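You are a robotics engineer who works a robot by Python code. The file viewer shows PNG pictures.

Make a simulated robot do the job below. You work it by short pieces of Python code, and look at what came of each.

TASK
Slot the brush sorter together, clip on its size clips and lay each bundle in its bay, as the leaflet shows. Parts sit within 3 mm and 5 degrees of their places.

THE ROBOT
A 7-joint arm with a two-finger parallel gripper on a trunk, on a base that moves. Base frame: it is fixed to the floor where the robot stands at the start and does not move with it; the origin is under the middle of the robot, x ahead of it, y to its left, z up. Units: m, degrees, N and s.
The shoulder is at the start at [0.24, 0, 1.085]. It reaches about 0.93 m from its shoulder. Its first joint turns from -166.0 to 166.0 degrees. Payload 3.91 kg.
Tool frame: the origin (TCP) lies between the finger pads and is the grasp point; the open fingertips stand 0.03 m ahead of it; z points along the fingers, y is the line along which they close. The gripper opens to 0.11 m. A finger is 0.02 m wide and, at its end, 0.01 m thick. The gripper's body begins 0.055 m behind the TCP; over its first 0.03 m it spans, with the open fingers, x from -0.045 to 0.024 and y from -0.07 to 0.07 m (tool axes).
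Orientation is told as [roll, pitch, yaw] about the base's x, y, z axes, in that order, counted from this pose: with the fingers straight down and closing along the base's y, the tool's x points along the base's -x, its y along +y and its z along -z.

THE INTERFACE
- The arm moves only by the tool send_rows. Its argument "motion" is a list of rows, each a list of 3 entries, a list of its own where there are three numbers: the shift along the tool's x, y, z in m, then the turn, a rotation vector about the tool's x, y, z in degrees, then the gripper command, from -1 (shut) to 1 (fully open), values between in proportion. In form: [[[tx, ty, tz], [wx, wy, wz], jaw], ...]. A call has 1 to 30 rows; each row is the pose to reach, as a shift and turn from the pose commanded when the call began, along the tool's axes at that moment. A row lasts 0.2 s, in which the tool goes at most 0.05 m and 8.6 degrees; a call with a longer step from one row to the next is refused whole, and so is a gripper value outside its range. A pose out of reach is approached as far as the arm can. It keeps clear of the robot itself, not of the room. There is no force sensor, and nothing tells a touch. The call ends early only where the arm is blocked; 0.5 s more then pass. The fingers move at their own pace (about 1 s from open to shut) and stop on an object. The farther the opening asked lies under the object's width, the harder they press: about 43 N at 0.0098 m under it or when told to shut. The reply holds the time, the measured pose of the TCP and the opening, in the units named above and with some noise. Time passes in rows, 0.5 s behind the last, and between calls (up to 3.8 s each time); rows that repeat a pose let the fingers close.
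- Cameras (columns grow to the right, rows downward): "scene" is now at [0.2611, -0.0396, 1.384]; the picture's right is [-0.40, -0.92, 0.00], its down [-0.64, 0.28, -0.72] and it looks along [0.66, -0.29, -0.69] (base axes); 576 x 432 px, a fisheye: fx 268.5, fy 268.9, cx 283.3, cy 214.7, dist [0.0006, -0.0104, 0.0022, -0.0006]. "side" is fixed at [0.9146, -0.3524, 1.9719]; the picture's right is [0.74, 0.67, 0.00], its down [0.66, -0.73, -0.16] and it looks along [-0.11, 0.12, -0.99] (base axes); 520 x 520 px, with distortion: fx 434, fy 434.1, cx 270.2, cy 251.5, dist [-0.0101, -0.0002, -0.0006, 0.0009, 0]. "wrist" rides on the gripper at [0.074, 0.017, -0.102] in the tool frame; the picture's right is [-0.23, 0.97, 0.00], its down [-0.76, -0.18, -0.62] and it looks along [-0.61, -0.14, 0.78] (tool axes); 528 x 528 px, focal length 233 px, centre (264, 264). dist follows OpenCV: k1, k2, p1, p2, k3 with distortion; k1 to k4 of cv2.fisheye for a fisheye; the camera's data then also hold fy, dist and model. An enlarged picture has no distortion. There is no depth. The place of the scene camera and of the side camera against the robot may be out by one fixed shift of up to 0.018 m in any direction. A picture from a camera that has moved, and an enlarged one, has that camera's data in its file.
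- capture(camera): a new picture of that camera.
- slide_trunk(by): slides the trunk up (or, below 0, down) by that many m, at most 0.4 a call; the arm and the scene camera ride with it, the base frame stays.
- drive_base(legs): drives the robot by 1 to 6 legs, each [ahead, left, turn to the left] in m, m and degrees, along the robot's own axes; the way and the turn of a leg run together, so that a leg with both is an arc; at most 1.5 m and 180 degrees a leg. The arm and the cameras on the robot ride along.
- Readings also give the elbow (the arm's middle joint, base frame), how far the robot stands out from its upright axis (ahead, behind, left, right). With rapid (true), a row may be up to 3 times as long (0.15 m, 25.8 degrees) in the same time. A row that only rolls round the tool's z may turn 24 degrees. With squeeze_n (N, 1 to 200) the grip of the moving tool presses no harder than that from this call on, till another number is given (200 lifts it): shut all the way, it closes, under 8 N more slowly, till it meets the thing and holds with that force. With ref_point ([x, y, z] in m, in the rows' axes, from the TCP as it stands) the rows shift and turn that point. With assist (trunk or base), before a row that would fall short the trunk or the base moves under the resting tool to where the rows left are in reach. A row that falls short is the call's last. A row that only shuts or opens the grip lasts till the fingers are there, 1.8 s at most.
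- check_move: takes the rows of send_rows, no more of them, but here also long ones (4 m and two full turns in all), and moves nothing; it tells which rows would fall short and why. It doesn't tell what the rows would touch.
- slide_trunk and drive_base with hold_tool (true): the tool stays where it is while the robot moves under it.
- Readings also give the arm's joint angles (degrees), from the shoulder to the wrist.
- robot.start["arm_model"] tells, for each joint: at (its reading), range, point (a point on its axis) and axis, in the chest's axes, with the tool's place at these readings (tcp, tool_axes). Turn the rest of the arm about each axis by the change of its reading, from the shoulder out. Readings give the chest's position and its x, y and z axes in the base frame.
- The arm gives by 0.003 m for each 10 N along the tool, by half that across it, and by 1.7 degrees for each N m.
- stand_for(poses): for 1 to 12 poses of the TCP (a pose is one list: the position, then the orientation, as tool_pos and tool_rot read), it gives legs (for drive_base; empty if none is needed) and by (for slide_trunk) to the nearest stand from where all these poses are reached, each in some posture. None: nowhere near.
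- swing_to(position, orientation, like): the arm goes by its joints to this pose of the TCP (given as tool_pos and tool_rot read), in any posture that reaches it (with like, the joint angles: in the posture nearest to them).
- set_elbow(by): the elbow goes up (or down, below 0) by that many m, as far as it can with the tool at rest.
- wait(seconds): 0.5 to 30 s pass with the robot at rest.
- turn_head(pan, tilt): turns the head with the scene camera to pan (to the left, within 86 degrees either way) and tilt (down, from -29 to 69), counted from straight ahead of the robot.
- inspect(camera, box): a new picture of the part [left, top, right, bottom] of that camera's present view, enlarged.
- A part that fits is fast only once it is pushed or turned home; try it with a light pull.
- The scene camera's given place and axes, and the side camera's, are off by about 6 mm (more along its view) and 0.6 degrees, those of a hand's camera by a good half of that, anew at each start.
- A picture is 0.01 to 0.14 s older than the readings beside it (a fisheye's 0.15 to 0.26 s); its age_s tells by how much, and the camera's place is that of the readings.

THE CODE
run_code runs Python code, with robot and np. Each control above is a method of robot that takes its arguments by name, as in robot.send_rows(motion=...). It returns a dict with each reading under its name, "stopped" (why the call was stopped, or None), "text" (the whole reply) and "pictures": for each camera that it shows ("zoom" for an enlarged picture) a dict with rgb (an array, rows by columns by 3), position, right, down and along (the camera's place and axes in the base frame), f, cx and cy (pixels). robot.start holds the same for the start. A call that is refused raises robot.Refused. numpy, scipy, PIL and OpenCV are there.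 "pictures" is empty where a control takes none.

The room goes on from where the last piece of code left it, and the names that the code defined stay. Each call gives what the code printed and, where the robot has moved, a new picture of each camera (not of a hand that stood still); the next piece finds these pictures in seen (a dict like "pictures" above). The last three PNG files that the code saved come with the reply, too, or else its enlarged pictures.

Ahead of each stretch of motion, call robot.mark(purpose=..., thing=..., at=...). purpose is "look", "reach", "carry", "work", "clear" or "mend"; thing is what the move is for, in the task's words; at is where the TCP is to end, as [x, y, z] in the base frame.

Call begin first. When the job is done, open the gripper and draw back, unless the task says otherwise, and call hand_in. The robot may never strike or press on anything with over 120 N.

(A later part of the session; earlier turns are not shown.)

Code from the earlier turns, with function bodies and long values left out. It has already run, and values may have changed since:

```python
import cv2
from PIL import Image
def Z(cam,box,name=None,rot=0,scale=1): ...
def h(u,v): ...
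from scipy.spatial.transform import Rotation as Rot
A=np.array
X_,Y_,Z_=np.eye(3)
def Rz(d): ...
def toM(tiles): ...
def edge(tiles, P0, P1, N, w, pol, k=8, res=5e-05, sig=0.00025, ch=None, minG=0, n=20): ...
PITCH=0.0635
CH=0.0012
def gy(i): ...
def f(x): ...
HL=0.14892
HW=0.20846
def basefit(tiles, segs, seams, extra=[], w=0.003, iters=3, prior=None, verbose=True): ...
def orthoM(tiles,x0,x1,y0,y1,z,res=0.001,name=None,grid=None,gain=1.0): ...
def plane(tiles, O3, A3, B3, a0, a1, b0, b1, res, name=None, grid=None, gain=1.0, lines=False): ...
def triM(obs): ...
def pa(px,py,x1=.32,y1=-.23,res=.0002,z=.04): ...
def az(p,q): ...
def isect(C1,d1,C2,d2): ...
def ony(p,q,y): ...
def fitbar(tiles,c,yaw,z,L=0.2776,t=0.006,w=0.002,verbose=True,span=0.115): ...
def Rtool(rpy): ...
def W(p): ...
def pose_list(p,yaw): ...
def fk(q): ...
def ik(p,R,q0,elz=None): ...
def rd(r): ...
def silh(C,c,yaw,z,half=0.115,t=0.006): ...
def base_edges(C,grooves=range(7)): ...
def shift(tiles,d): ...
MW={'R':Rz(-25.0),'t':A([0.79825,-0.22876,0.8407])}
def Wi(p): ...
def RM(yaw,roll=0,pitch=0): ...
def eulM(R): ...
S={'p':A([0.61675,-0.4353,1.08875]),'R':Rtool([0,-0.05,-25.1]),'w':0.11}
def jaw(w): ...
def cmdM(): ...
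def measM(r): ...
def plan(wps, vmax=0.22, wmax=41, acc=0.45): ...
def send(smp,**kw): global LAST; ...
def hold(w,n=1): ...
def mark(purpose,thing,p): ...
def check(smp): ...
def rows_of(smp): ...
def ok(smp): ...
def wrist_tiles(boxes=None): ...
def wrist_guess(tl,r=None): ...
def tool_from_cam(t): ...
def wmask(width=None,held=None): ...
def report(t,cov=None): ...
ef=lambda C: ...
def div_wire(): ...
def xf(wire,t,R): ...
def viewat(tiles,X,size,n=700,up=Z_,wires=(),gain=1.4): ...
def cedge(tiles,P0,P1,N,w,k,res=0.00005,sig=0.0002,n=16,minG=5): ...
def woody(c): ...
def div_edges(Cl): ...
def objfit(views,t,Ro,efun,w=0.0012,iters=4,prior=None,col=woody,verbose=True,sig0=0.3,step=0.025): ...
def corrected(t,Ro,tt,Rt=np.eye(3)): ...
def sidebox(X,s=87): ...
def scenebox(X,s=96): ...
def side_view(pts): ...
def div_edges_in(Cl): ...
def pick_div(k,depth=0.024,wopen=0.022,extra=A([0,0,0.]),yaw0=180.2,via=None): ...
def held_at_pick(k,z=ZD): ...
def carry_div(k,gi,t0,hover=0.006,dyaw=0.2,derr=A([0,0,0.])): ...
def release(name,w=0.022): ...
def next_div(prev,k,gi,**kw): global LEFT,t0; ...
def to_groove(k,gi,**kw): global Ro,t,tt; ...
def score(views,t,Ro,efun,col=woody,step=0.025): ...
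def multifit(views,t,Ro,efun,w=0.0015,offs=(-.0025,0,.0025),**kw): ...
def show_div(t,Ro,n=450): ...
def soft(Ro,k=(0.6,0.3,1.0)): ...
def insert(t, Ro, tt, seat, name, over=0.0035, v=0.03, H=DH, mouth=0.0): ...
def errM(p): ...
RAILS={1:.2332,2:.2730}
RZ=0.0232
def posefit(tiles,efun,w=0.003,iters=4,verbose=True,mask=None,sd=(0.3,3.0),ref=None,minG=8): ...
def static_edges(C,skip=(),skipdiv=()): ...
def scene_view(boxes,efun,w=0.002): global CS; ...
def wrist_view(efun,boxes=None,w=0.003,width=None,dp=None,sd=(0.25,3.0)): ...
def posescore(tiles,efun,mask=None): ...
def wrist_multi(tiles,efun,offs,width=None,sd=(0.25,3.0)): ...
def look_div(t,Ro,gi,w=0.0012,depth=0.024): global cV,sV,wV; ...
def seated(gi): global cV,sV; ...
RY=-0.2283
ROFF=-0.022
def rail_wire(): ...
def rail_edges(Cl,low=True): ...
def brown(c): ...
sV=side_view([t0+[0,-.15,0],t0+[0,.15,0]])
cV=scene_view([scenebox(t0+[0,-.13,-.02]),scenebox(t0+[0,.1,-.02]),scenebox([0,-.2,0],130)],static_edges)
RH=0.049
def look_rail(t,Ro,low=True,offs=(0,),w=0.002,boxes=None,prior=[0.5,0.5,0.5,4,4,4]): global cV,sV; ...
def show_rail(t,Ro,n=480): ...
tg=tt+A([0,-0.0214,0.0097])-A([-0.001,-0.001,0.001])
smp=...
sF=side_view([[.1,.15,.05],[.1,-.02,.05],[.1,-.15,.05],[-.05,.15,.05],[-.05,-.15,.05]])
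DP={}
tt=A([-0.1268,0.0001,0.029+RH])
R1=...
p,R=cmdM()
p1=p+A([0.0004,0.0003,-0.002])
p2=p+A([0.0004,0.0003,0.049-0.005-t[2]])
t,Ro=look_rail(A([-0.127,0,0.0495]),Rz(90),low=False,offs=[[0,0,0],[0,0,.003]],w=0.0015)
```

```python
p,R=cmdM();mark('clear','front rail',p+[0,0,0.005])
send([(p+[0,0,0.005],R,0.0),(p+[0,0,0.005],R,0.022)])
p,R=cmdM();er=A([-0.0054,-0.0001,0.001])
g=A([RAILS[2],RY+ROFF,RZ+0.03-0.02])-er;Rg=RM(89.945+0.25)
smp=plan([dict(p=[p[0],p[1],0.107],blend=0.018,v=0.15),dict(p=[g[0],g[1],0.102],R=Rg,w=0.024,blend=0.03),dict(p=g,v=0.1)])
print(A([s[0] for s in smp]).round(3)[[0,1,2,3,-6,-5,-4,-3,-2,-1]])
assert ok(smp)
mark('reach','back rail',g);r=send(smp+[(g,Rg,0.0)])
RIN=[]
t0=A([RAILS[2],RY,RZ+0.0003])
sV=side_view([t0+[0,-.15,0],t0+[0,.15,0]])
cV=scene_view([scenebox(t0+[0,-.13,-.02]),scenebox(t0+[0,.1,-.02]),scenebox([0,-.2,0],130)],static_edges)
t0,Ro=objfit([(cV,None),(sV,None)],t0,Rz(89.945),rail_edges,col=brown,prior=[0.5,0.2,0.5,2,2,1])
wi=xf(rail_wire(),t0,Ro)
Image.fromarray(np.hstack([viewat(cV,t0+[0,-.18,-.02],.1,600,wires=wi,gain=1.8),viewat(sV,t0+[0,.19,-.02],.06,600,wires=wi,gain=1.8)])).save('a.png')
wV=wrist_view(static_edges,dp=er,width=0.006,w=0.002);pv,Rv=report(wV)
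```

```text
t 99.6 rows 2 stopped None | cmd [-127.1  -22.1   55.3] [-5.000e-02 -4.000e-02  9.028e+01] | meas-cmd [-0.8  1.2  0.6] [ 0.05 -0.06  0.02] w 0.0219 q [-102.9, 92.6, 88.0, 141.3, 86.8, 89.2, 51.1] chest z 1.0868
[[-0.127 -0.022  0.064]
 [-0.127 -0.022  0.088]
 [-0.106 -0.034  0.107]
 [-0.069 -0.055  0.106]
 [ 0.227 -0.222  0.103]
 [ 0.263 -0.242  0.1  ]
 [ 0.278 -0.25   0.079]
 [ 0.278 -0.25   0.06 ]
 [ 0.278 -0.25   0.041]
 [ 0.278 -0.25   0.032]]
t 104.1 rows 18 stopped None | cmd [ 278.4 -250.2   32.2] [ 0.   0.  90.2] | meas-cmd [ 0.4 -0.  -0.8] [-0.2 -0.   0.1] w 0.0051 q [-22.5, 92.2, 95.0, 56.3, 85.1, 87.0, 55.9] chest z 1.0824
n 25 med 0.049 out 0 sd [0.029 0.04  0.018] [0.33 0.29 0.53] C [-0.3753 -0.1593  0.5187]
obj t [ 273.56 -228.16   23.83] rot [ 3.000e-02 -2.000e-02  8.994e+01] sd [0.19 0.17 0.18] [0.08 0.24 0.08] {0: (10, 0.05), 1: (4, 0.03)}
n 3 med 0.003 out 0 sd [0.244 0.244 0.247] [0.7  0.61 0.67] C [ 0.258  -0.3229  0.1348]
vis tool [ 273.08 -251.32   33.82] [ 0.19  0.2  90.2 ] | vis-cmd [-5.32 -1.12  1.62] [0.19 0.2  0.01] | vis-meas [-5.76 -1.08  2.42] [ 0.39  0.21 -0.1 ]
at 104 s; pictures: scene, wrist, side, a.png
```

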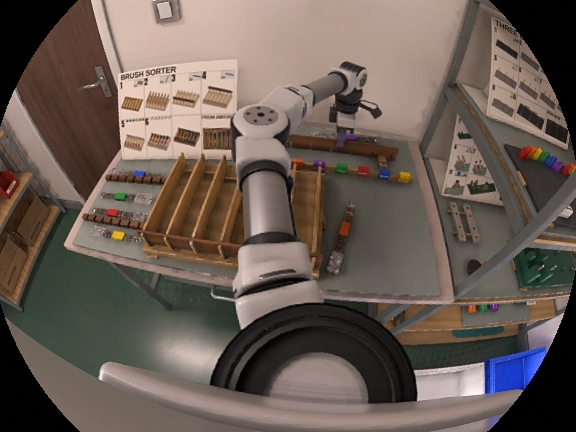

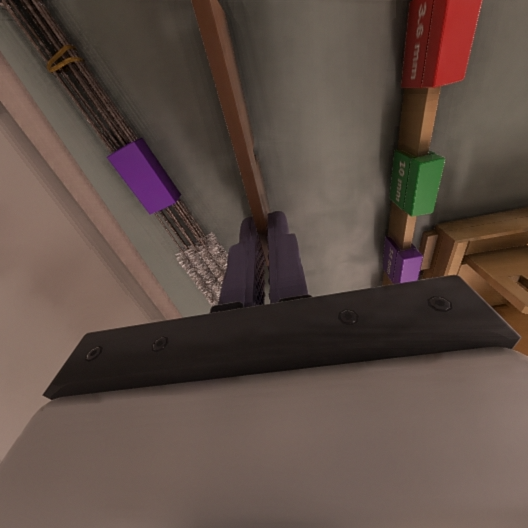

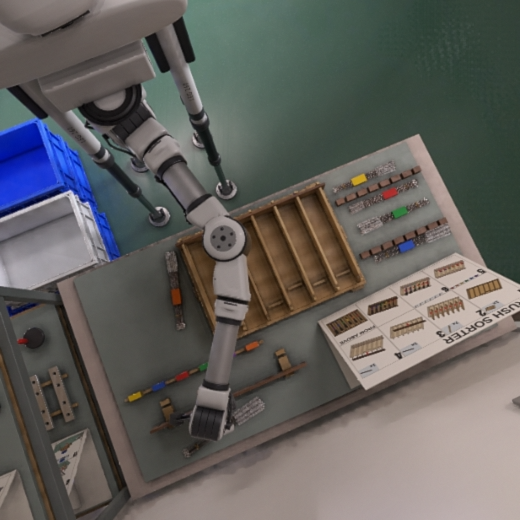

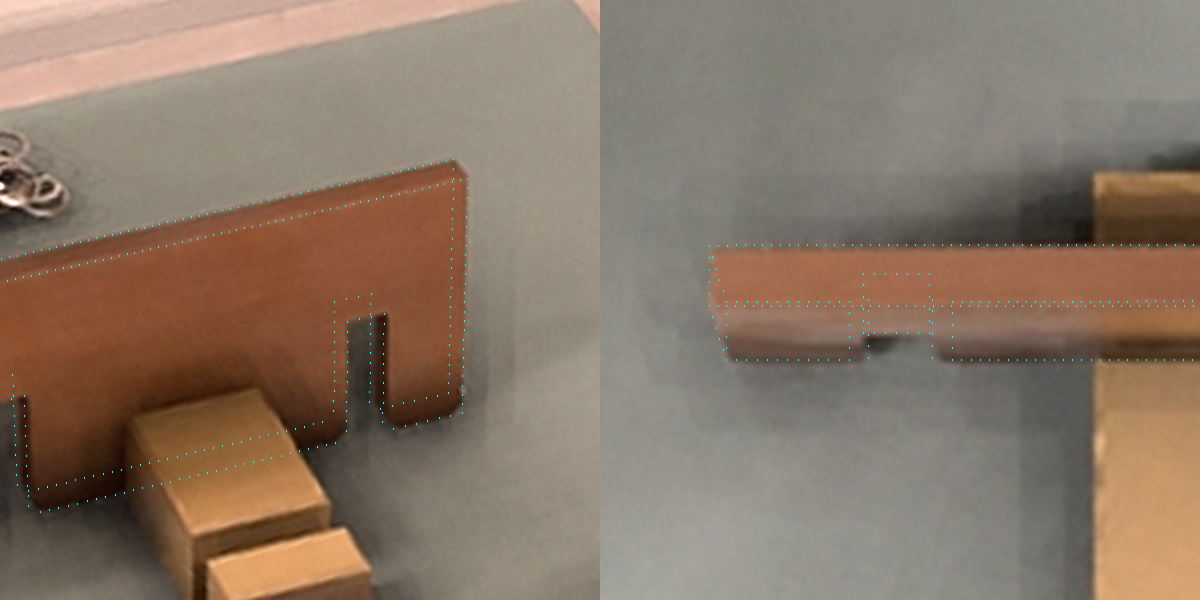

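```python
sF=side_view([[.1,.15,.05],[.1,-.02,.05],[.1,-.15,.05]])
for i in range(7):
    DP[i]=objfit([(sF,None)],A([-0.0005,gy(i),0.0497]),np.eye(3),lambda C:[e for e in div_edges_in(C) if e[1][0]>0],w=0.001,prior=[0.05,0.05,0.1,3,3,0.05],verbose=False)
    print(i,((DP[i][0]-A([0,gy(i),0]))*1e3).round(2))
p,R=cmdM();tt=A([0.1264,-0.0002,0.056+RH]);tg=tt+A([0,-0.0225,0.010])-A([-0.003,-0.0012,0.001])
smp=plan([dict(p=[p[0],p[1],0.130],blend=0.03,v=0.12),dict(p=[0.138,-0.215,0.130],R=RM(90.28),blend=0.05),dict(p=[tg[0],tg[1],0.128],blend=0.018),dict(p=tg,v=0.06)])
print(A([s[0] for s in smp]).round(3))
assert ok(smp)
mark('carry','back rail',tg);r=send(smp)
t,Ro=look_rail(tt,Rz(90),offs=[[0,0,0],[.003,0,0],[-.003,0,0],[0,.003,0],[0,-.003,0]])
```

```text
0 [-4.50e-01  4.00e-02  4.97e+01]
1 [-0.43 -0.05 49.7 ]
2 [-0.52 -0.   49.7 ]
3 [-5.90e-01 -1.00e-02  4.97e+01]
4 [-5.50e-01  2.00e-02  4.97e+01]
5 [-0.51  0.62 49.7 ]
6 [-0.5 -0.5 49.7]
[[ 0.278 -0.25   0.04 ]
 [ 0.278 -0.25   0.061]
 [ 0.278 -0.25   0.084]
 [ 0.278 -0.25   0.106]
 [ 0.261 -0.246  0.129]
 [ 0.221 -0.236  0.13 ]
 [ 0.182 -0.226  0.13 ]
 [ 0.148 -0.203  0.13 ]
 [ 0.136 -0.165  0.129]
 [ 0.134 -0.124  0.129]
 [ 0.132 -0.083  0.129]
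 [ 0.13  -0.044  0.128]
 [ 0.129 -0.023  0.122]
 [ 0.129 -0.021  0.114]]
t 107.4 rows 14 stopped None | cmd [129.4 -21.5 114. ] [ 0.    0.   90.28] | meas-cmd [-1.1 -0.3  0.9] [0.   0.   0.02] w 0.005 q [-64.6, 98.6, 86.7, 93.4, 81.2, 92.8, 60.3] chest z 1.0828
n 21 med 0.044 out 1 sd [0.026 0.043 0.025] [0.36 0.35 0.62] C [-0.3752 -0.1595  0.519 ]
   start [0, 0, 0] [126.7  -2.1 106.4] 39.4
   start [0.003, 0, 0] [126.7  -2.1 106.4] 39.4
   start [-0.003, 0, 0] [125.8  -2.5 102.4] 28.0
   start [0, 0.003, 0] [126.4   2.4 106.6] 30.9
   start [0, -0.003, 0] [126.7  -2.1 106.4] 39.4
obj t [126.67  -2.08 106.38] rot [ 0.24  0.88 90.05] sd [0.06 0.1  0.15] [0.07 0.16 0.03] {0: (19, 0.13), 1: (10, 0.03)}
at 107 s; pictures: scene, wrist, side, a.png
```

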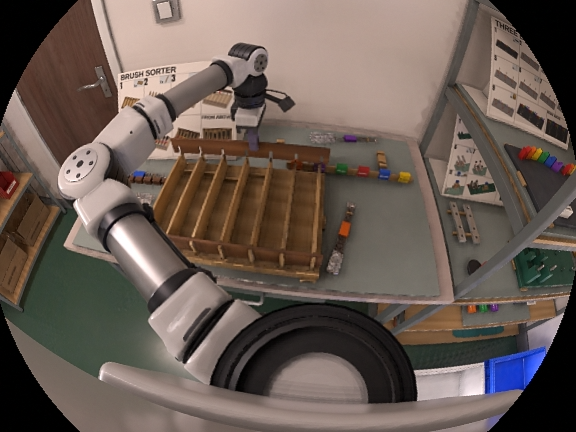

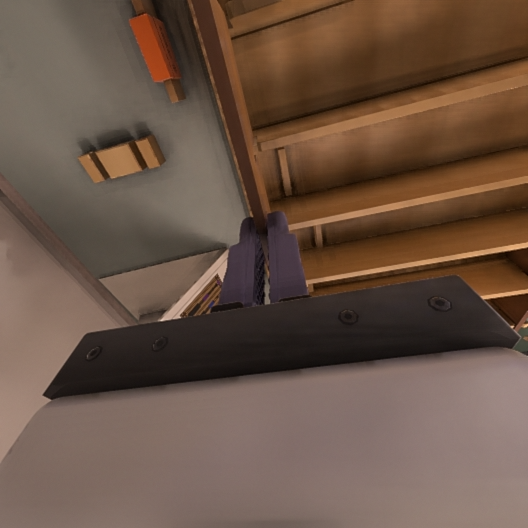

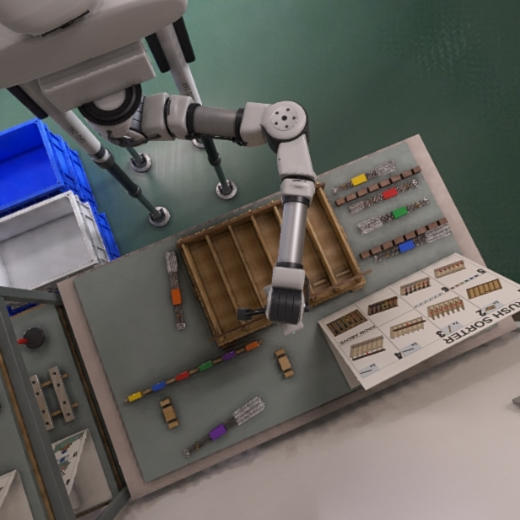

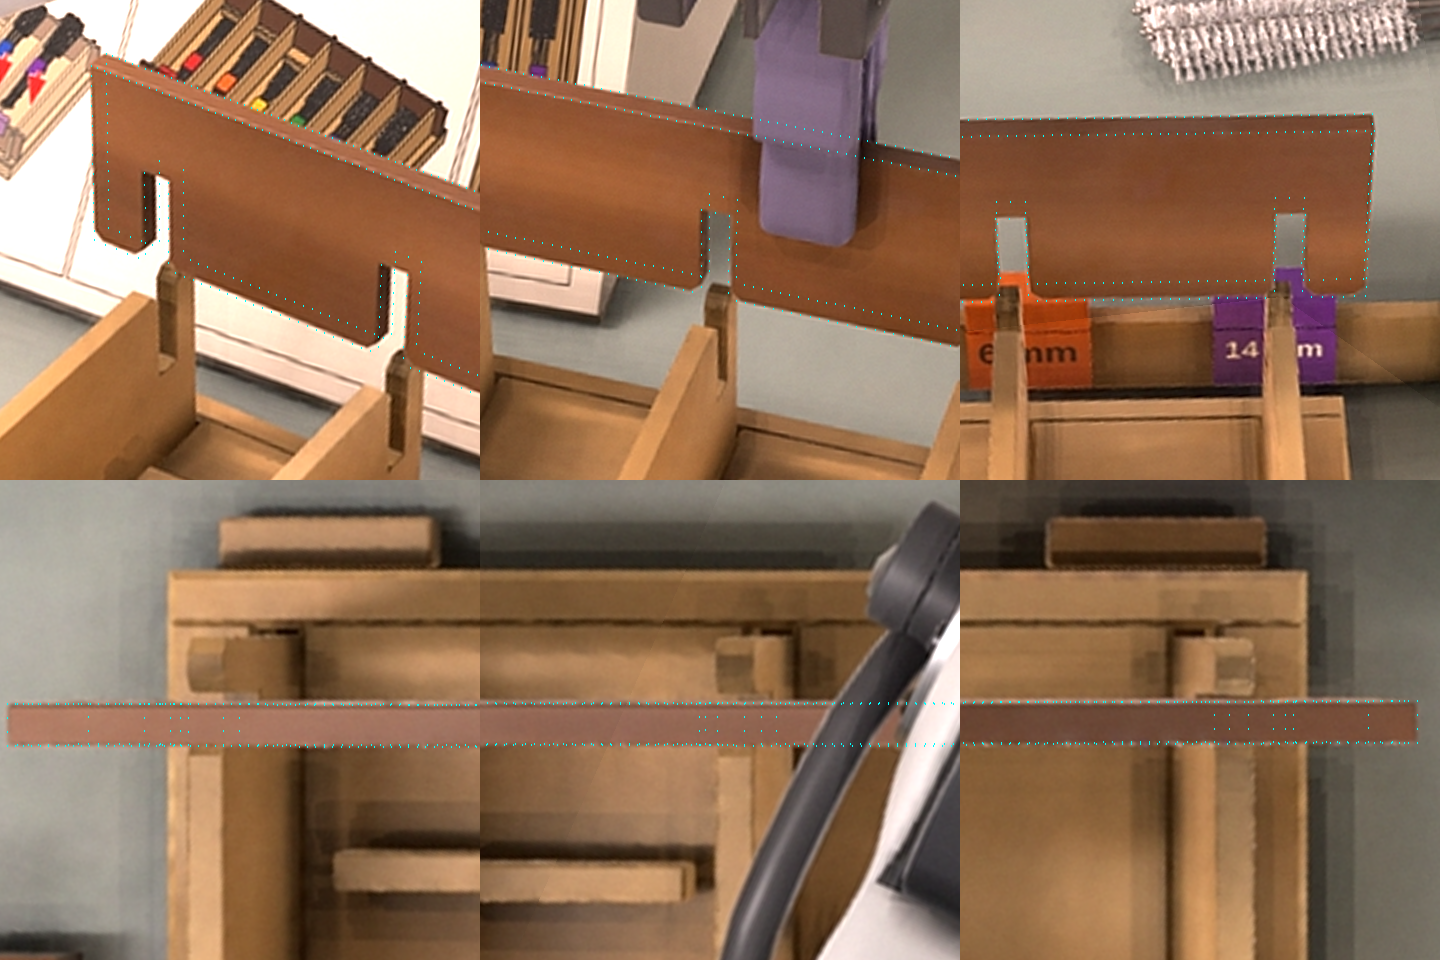

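```python
p,R=cmdM();tt=A([0.1265,0,0.029+RH])
p1=p+A([0,0.0018,-0.006]);R1=Rot.from_euler('x',-0.15,degrees=True).as_matrix()@R;p2=p+A([0,0.0018,tt[2]-t[2]])
mark('carry','back rail',p2)
r=send(plan([dict(p=p1,R=R1,v=0.02,blend=0.002),dict(p=p2,v=0.04)]))
t,Ro=look_rail(tt,Rz(90),offs=[[0,0,0],[0,.0015,0],[0,-.0015,0]],w=0.0015,prior=[0.5,0.15,0.5,4,4,4])
```

```text
t 108.8 rows 5 stopped None | cmd [129.4 -19.7  85.6] [-0.15 -0.   90.28] | meas-cmd [ 0.4 -0.6 -1.4] [0.15 0.   0.02] w 0.005 q [-64.7, 96.5, 89.0, 93.9, 83.4, 90.6, 60.3] chest z 1.0828
n 21 med 0.043 out 2 sd [0.025 0.043 0.025] [0.36 0.35 0.61] C [-0.3752 -0.1594  0.519 ]
   start [0, 0, 0] [127.2   0.6  77.7] 45.3
   start [0, 0.0015, 0] [127.2   0.7  77.7] 45.3
   start [0, -0.0015, 0] [127.2   0.6  77.7] 45.3
obj t [127.22   0.63  77.67] rot [ 0.28  0.13 90.11] sd [0.07 0.09 0.12] [0.05 0.12 0.03] {0: (20, 0.06), 1: (10, 0.05)}
at 109 s; pictures: scene, wrist, side, a.png
```

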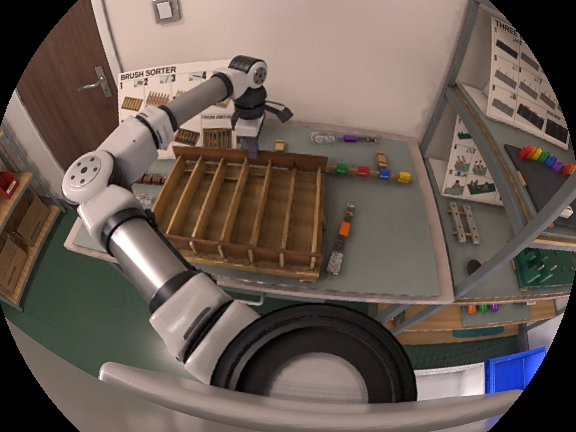

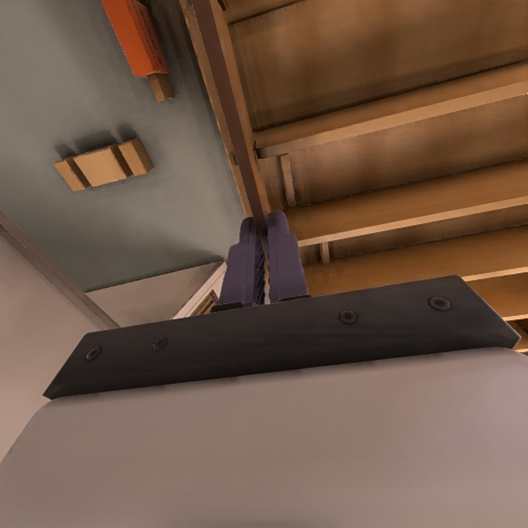

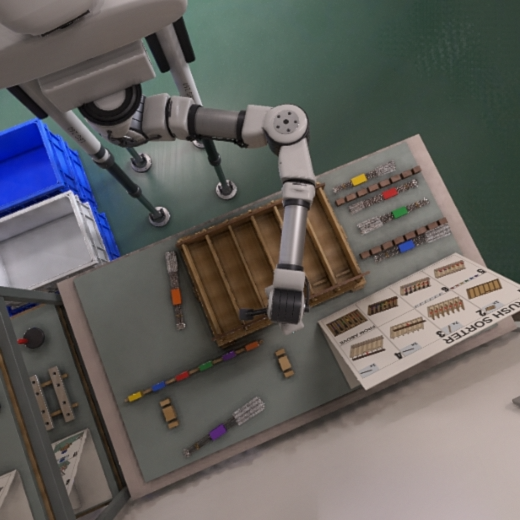

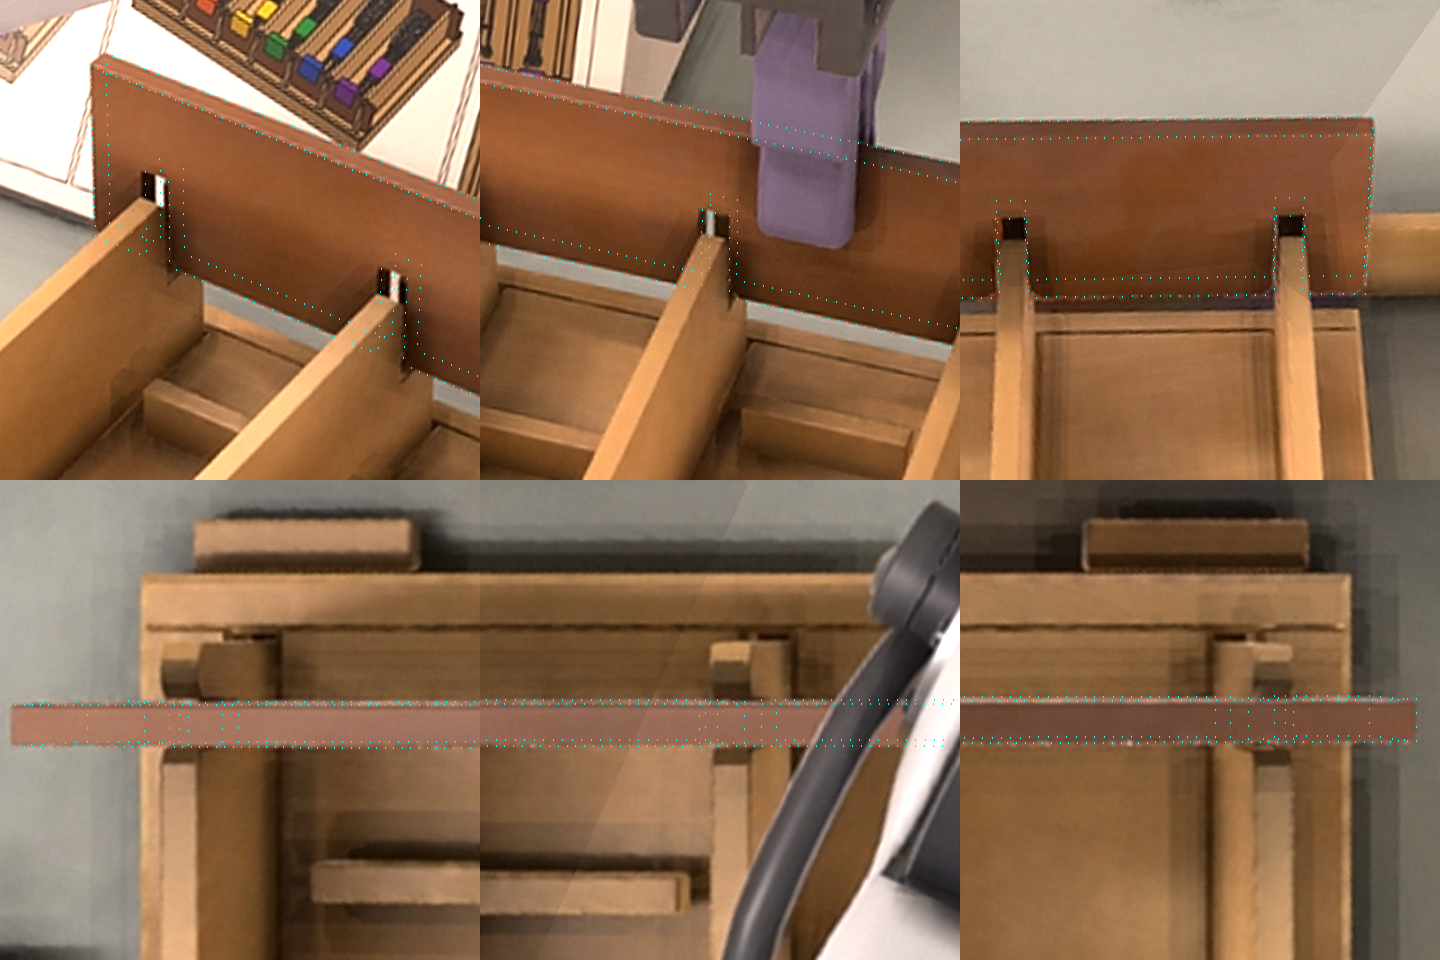

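```python
p,R=cmdM();p1=p+A([-0.0005,-0.0005,-0.0015]);p2=p+A([-0.0005,-0.0005,0.049-0.005-t[2]]);R1=Rot.from_euler('xz',[-0.15,-0.08],degrees=True).as_matrix()@R
mark('work','back rail',p2)
r=send(plan([dict(p=p1,R=R1,v=0.015,blend=0.001),dict(p=p2,v=0.03)]))
t,Ro=look_rail(A([0.1265,0,0.0495]),Rz(90),low=False,offs=[[0,0,0],[0,0,.003]],w=0.0015,prior=[0.5,0.05,0.5,4,4,4])
```

```text
t 110.6 rows 7 stopped None | cmd [128.9 -20.2  51.9] [-0.3  0.  90.2] | meas-cmd [-0.   1.8  5.6] [ 0.2 -0.2  0.2] w 0.005 q [-65.0, 94.4, 91.2, 94.5, 85.6, 88.3, 60.3] chest z 1.0819
n 21 med 0.056 out 2 sd [0.027 0.042 0.024] [0.36 0.33 0.6 ] C [-0.3754 -0.1593  0.5192]
   start [0, 0, 0] [125.6   1.   50.3] 20.7
   start [0, 0, 0.003] [125.6   1.   50.3] 20.7
obj t [125.62   0.95  50.28] rot [ 0.13 -0.   89.9 ] sd [0.08 0.11 0.12] [0.05 0.06 0.03] {0: (6, 0.04), 1: (6, 0.05)}
at 111 s; pictures: scene, wrist, side, a.png
```

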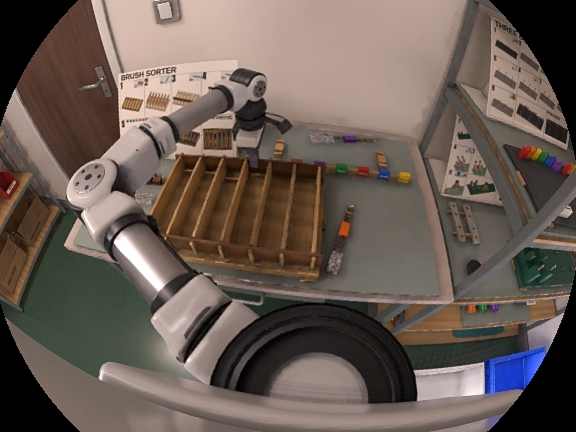

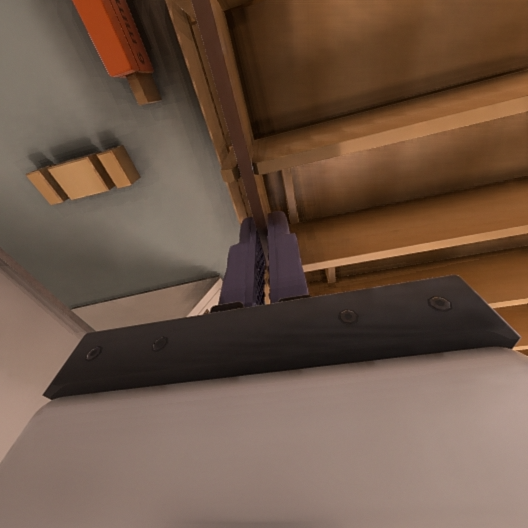

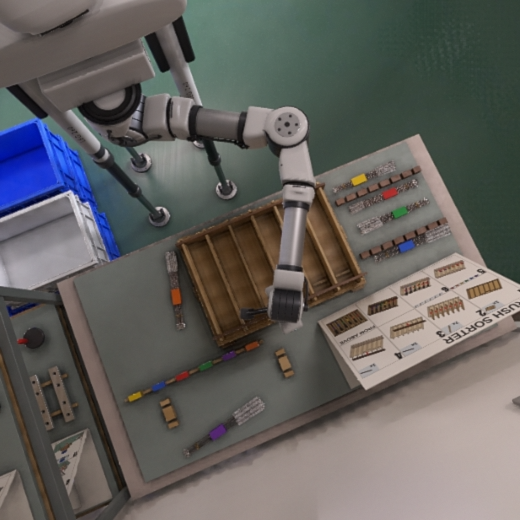

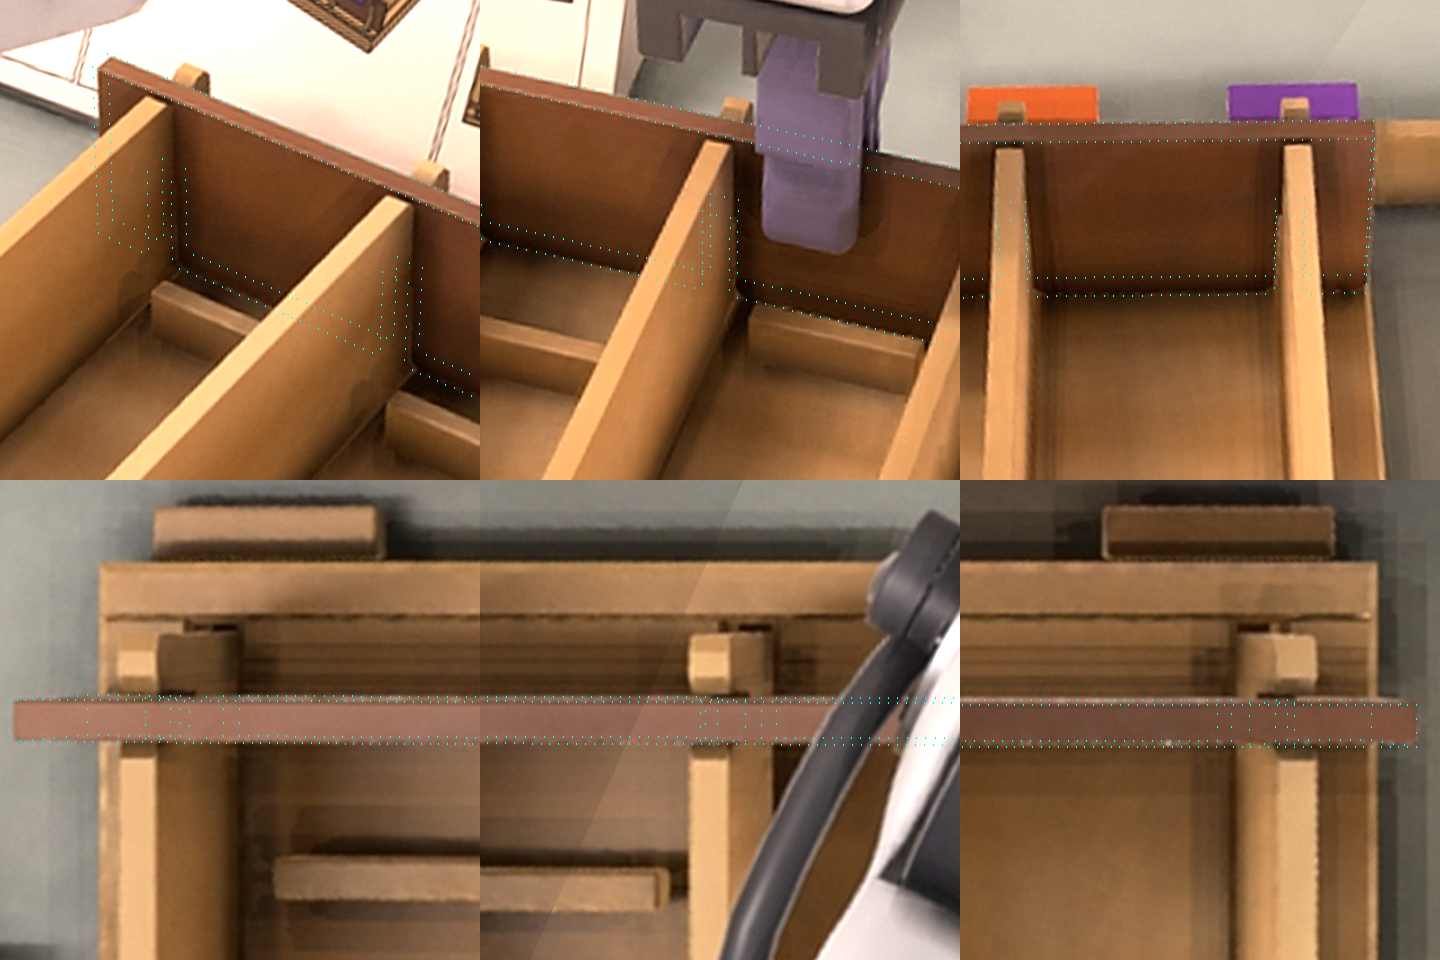

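```python
La=Z('scene',[195,118,243,166]);Lb=Z('side',[318,298,378,358])
Image.fromarray(La['rgb']).resize((1152,1152),Image.LANCZOS).save('a.png')
Image.fromarray(Lb['rgb']).resize((1040,1040),Image.LANCZOS).save('b.png')
```

```text
at 111 s; pictures: a.png, b.png
```

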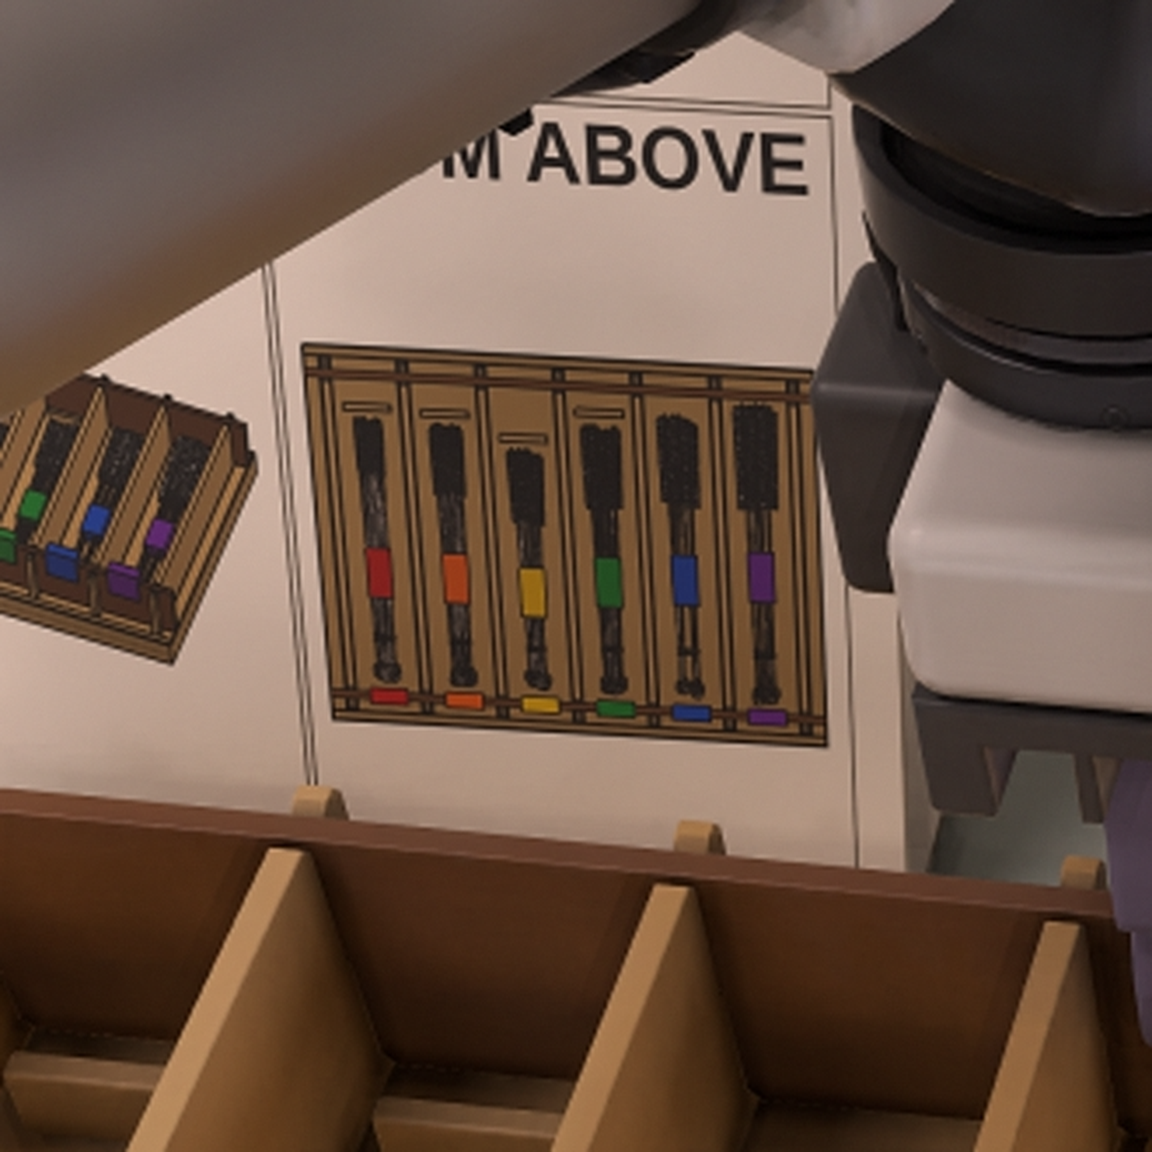

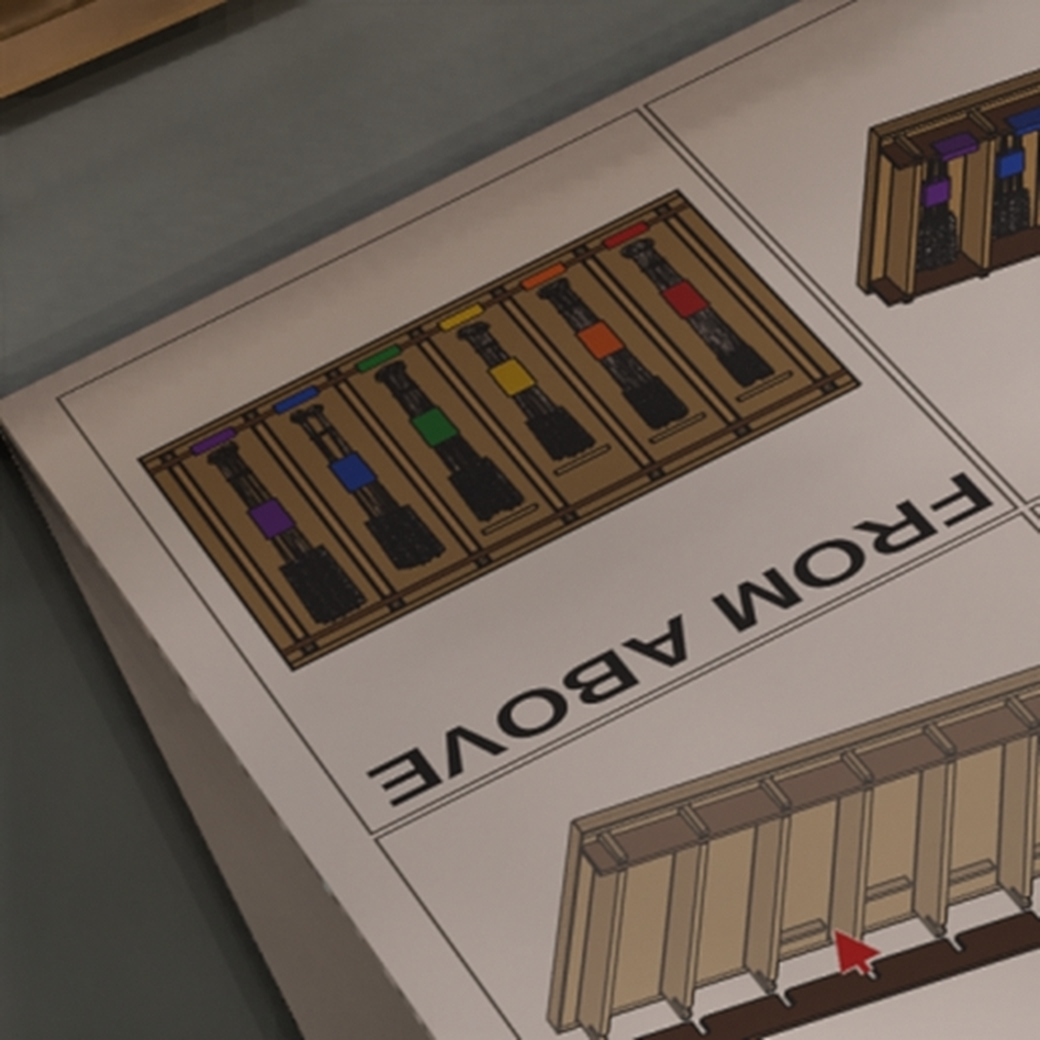

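```python
def rectify(p,pts,mod,res=0.0004):
    src=A([h(*q) for q in pts],np.float32);dst=A([[(0.22-y)/res,(0.16-x)/res] for x,y in mod],np.float32)
    Hm,_=cv2.findHomography(src,dst,0);print(np.abs(cv2.perspectiveTransform(src[None],Hm)[0]-dst).max()*res)
    return cv2.warpPerspective(p['rgb'],Hm,(int(.44/res),int(.32/res)),flags=cv2.INTER_CUBIC)
def gridim(im,res=0.0004,g=2.0):
    im=np.clip(im*g,0,255).astype(np.uint8).copy()
    for x in np.arange(-.14,.15,.01):
        y=int(round((0.16-x)/res));cv2.line(im,(0,y),(10,y),(0,0,255),1);cv2.putText(im,'%d'%round(x*1e3),(0,y-2),0,0.35,(0,0,255),1)
        for i in range(6): cv2.circle(im,(int(round((0.22-(gy(i)-PITCH/2))/res)),y),1,(0,255,255),-1)
    return im
RB=rectify(Lb,[(860,383),(293,669),(139,459),(678,190)],[(HL,HW),(HL,-HW),(-HL,-HW),(-HL,HW)])
RA=rectify(La,[(303,343),(334,719),(826,745),(793,388),(325,364),(560,377)],[(HL,HW),(-HL,HW),(-HL,-HW),(.1345,gy(6)),(.1345,gy(0)),(.1345,0)])
Image.fromarray(gridim(RA,g=1.7)).save('a.png');Image.fromarray(gridim(RB,g=2.0)).save('b.png')
```

```text
0.0
0.0007840179
at 111 s; pictures: a.png, b.png
```

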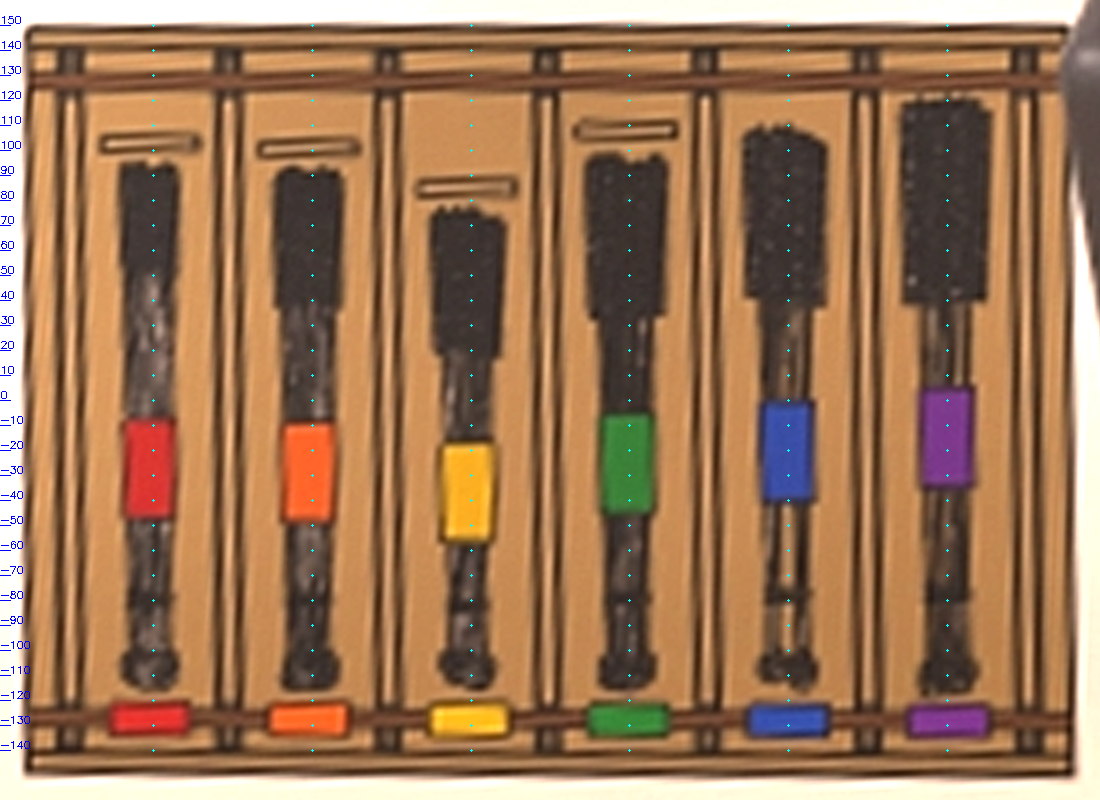

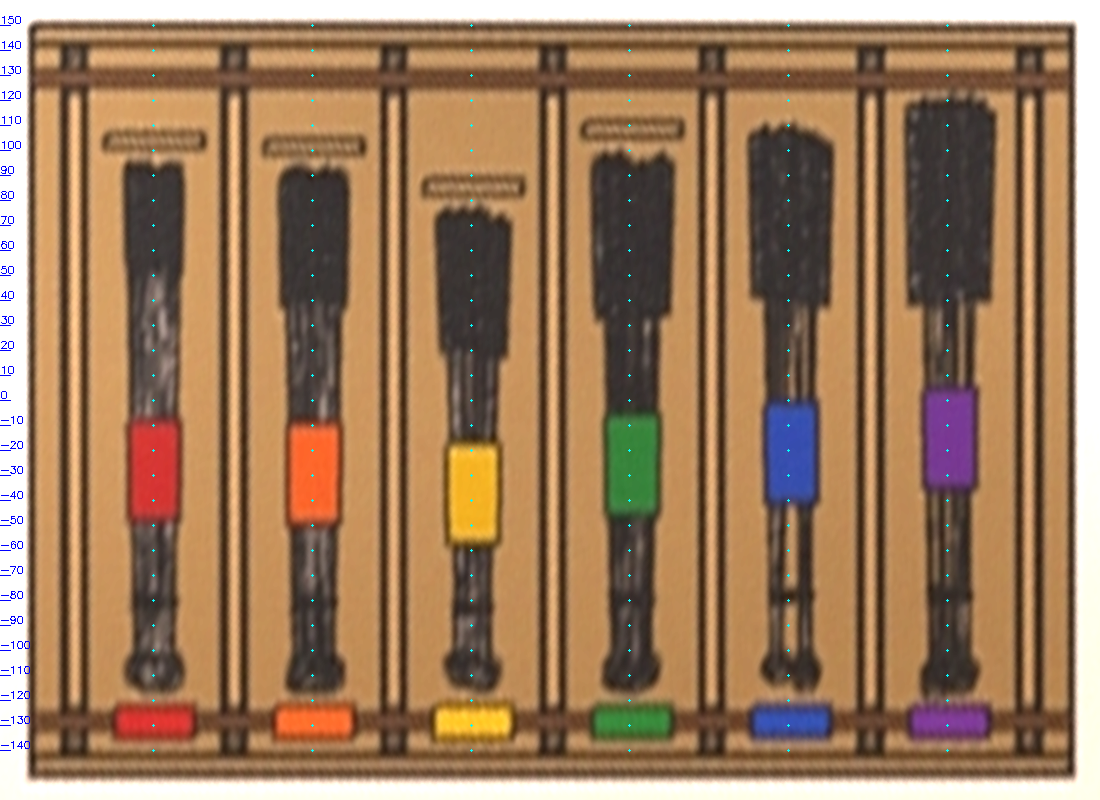

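```python
SLX={'red':-.0275,'orange':-.0287,'yellow':-.0365,'green':-.0253,'blue':-.0205,'purple':-.015}
ORDER=['red','orange','yellow','green','blue','purple']
def bay(nm): return gy(ORDER.index(nm))-PITCH/2
p,R=cmdM()
print(robot.check_move(motion=rows_of([(A([-.127,-.159,.11]),RM(90),.02),(A([-.127,-.159,.075]),RM(90),.02)]))['text'])
mark('clear','back rail',[p[0],p[1],0.115])
smp=[(p+[0,0,0.005],R,0.0),(p+[0,0,0.005],R,0.024)]
send(smp)
r=send(plan([dict(p=[p[0],p[1],0.115],R=RM(90.25),w=0.026,v=0.15)]))
r0=LAST
mark('reach','red size clip',[p[0]-0.048,p[1],0.115])
r=robot.drive_base(legs=[[-0.048,0,0]]);print(r['text']);LAST=r
print((measM(r)[0]-measM(r0)[0])*1e3,eulM(measM(r)[1]),eulM(measM(r0)[1]),(Wi(r['chest position'])-Wi(r0['chest position']))*1e3)
```

```text
would fall short: row 1, 2 (row 1: joint 4 at its end (1 is at the shoulder); short by 0.004 m and 0.0 degrees; the last pose is in reach with the trunk moved by -0.05 m; with assist the robot looks for a place from which the rows are in reach)
t 111.6 rows 2 stopped None | cmd [128.9 -20.2  56.9] [-0.3  0.  90.2] | meas-cmd [ 0.3  0.6 -1.2] [ 0.2 -0.2  0.1] w 0.0241 q [-65.2, 94.4, 91.3, 94.7, 85.7, 88.1, 60.2] chest z 1.0832
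t 113.0 rows 4 stopped None | cmd [128.9 -20.2 115. ] [-0.   -0.   90.25] | meas-cmd [-0.8 -1.2  0.5] [-0.2   0.2   0.05] w 0.0256 q [-64.8, 98.8, 86.8, 93.3, 80.7, 92.7, 60.6] chest z 1.0833
t: 114.2
tool_pos: [0.8617, -0.2803, 0.9571]
tool_rot: [0.2, 0.2, 65.3]
width: 0.0256
joint angles: [-64.8, 98.8, 86.8, 93.3, 80.7, 92.7, 60.6]
elbow: [0.6246, -0.0094, 1.1382]
trunk travel left (down, up): [-0.597, 0.085]
robot x, y, heading: [0.1092, -0.1093, -25.1]
stands out: [0.81, 0.34, 0.375, 0.34]
chest position: [0.236, -0.1674, 1.083]
chest axes: [[0.9054, -0.4245, 0.0005], [0.4245, 0.9054, 0.0], [-0.0005, 0.0002, 1.0]]
head pan, tilt: [8.0, 53.9]
[-48.81262127   1.5126151    0.9       ] [-0.20104425  0.19894986 90.3       ] [-0.20104425  0.19894986 90.3       ] [-50.12982113   0.78805693  -0.3       ]
at 114 s; pictures: scene, wrist, side
```

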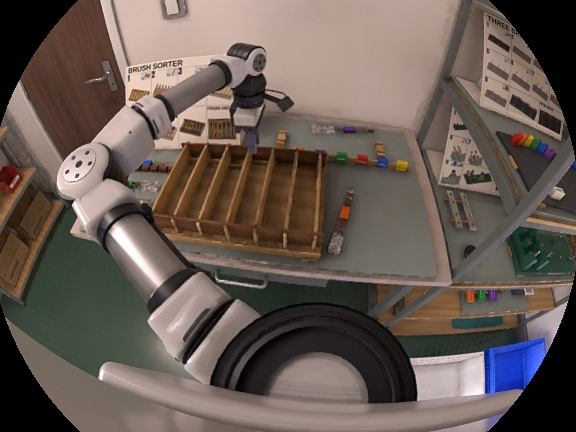

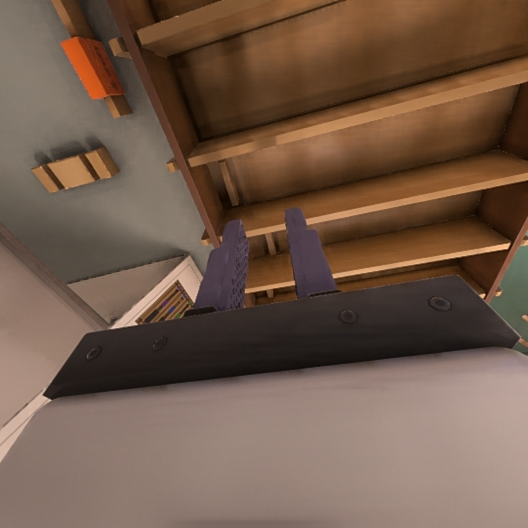

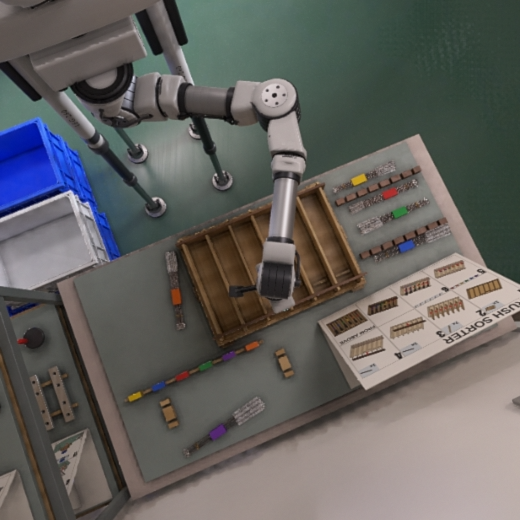

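```python
S['p']=S['p']+MW['R']@A([-0.0493,0.001,0])
ZT=0.050
sA=side_view([[x,y,.05] for x in(-.08,.08) for y in(.15,0,-.15)])
# has the base moved?
for nm,P0,P1,N,pol in [('bfar',[HL,.05,-CH],[HL,.15,-CH],X_,-1),('bfar2',[HL,-.16,-CH],[HL,-.1,-CH],X_,-1),('bR',[-.11,-HW,-CH],[-.03,-HW,-CH],Y_,1),('bR2',[.03,-HW,-CH],[.11,-HW,-CH],Y_,1)]:
    print(nm,[round(x[1]*1e3,2) for x in edge(sA,P0,P1,N,0.0015,pol,k=3)])
for xr in(-.1275,.1262):
    for s_ in(-1,1):
        print(xr,s_,[[round(x[0][0]*1e3-s_*3,2) for x in cedge(sA,A([xr+s_*.003,gy(i)-.012,ZT]),A([xr+s_*.003,gy(i+1)+.012,ZT]),X_,0.0015,1)] for i in range(6)])
for i in range(7):
    print(i,[[round((x[0][1]-gy(i)-s_*.003)*1e3,2) for x in cedge(sA,A([-.11,gy(i)+s_*.003,ZT]),A([.11,gy(i)+s_*.003,ZT]),Y_,0.0012,5)] for s_ in(-1,1)])
orthoM(sA,-.17,.17,-.23,.23,ZT,0.0004,'a.png',0.02,gain=1.3);
```

```text
bfar [np.float64(-0.12), np.float64(0.04), np.float64(0.04)]
bfar2 [np.float64(0.04), np.float64(0.05), np.float64(0.05)]
bR [np.float64(-0.0), np.float64(0.0), np.float64(-0.0)]
bR2 [np.float64(0.03), np.float64(0.02), np.float64(0.02)]
-0.1275 -1 [[np.float64(-127.64)], [], [np.float64(-127.64)], [np.float64(-127.63)], [np.float64(-127.59)], [np.float64(-127.58)]]
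-0.1275 1 [[np.float64(-128.16)], [], [np.float64(-128.24)], [np.float64(-128.27)], [np.float64(-128.21)], [np.float64(-128.24)]]
0.1262 -1 [[np.float64(126.14)], [np.float64(126.17)], [np.float64(125.87)], [], [np.float64(125.7)], [np.float64(125.65)]]
0.1262 1 [[np.float64(126.78)], [np.float64(126.71)], [np.float64(126.51)], [np.float64(127.04)], [np.float64(126.56)], [np.float64(126.52)]]
0 [[np.float64(0.05), np.float64(0.17), np.float64(0.27), np.float64(0.37), np.float64(0.47)], [np.float64(-0.19), np.float64(-0.15), np.float64(-0.08), np.float64(-0.09), np.float64(-0.21)]]
1 [[np.float64(0.07), np.float64(0.17), np.float64(0.26), np.float64(0.38), np.float64(0.48)], [np.float64(-0.17), np.float64(-0.11), np.float64(-0.02), np.float64(0.02), np.float64(0.09)]]
2 [[np.float64(0.34), np.float64(0.45)], [np.float64(0.8), np.float64(0.42), np.float64(-0.03), np.float64(0.07)]]
3 [[np.float64(0.12), np.float64(0.2)], [np.float64(-0.11), np.float64(-0.06), np.float64(0.18)]]
4 [[np.float64(-0.02), np.float64(0.04), np.float64(0.09), np.float64(0.17), np.float64(0.13)], [np.float64(-0.02), np.float64(0.02), np.float64(0.07), np.float64(0.1), np.float64(0.18)]]
5 [[np.float64(-0.03), np.float64(0.07), np.float64(0.15), np.float64(0.16), np.float64(0.18)], [np.float64(-0.59), np.float64(0.23), np.float64(0.02), np.float64(0.2)]]
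6 [[np.float64(-0.04), np.float64(0.07), np.float64(0.16), np.float64(0.22), np.float64(0.22)], [np.float64(0.02), np.float64(0.04), np.float64(0.13), np.float64(0.13), np.float64(-0.06)]]
at 114 s; pictures: a.png
```

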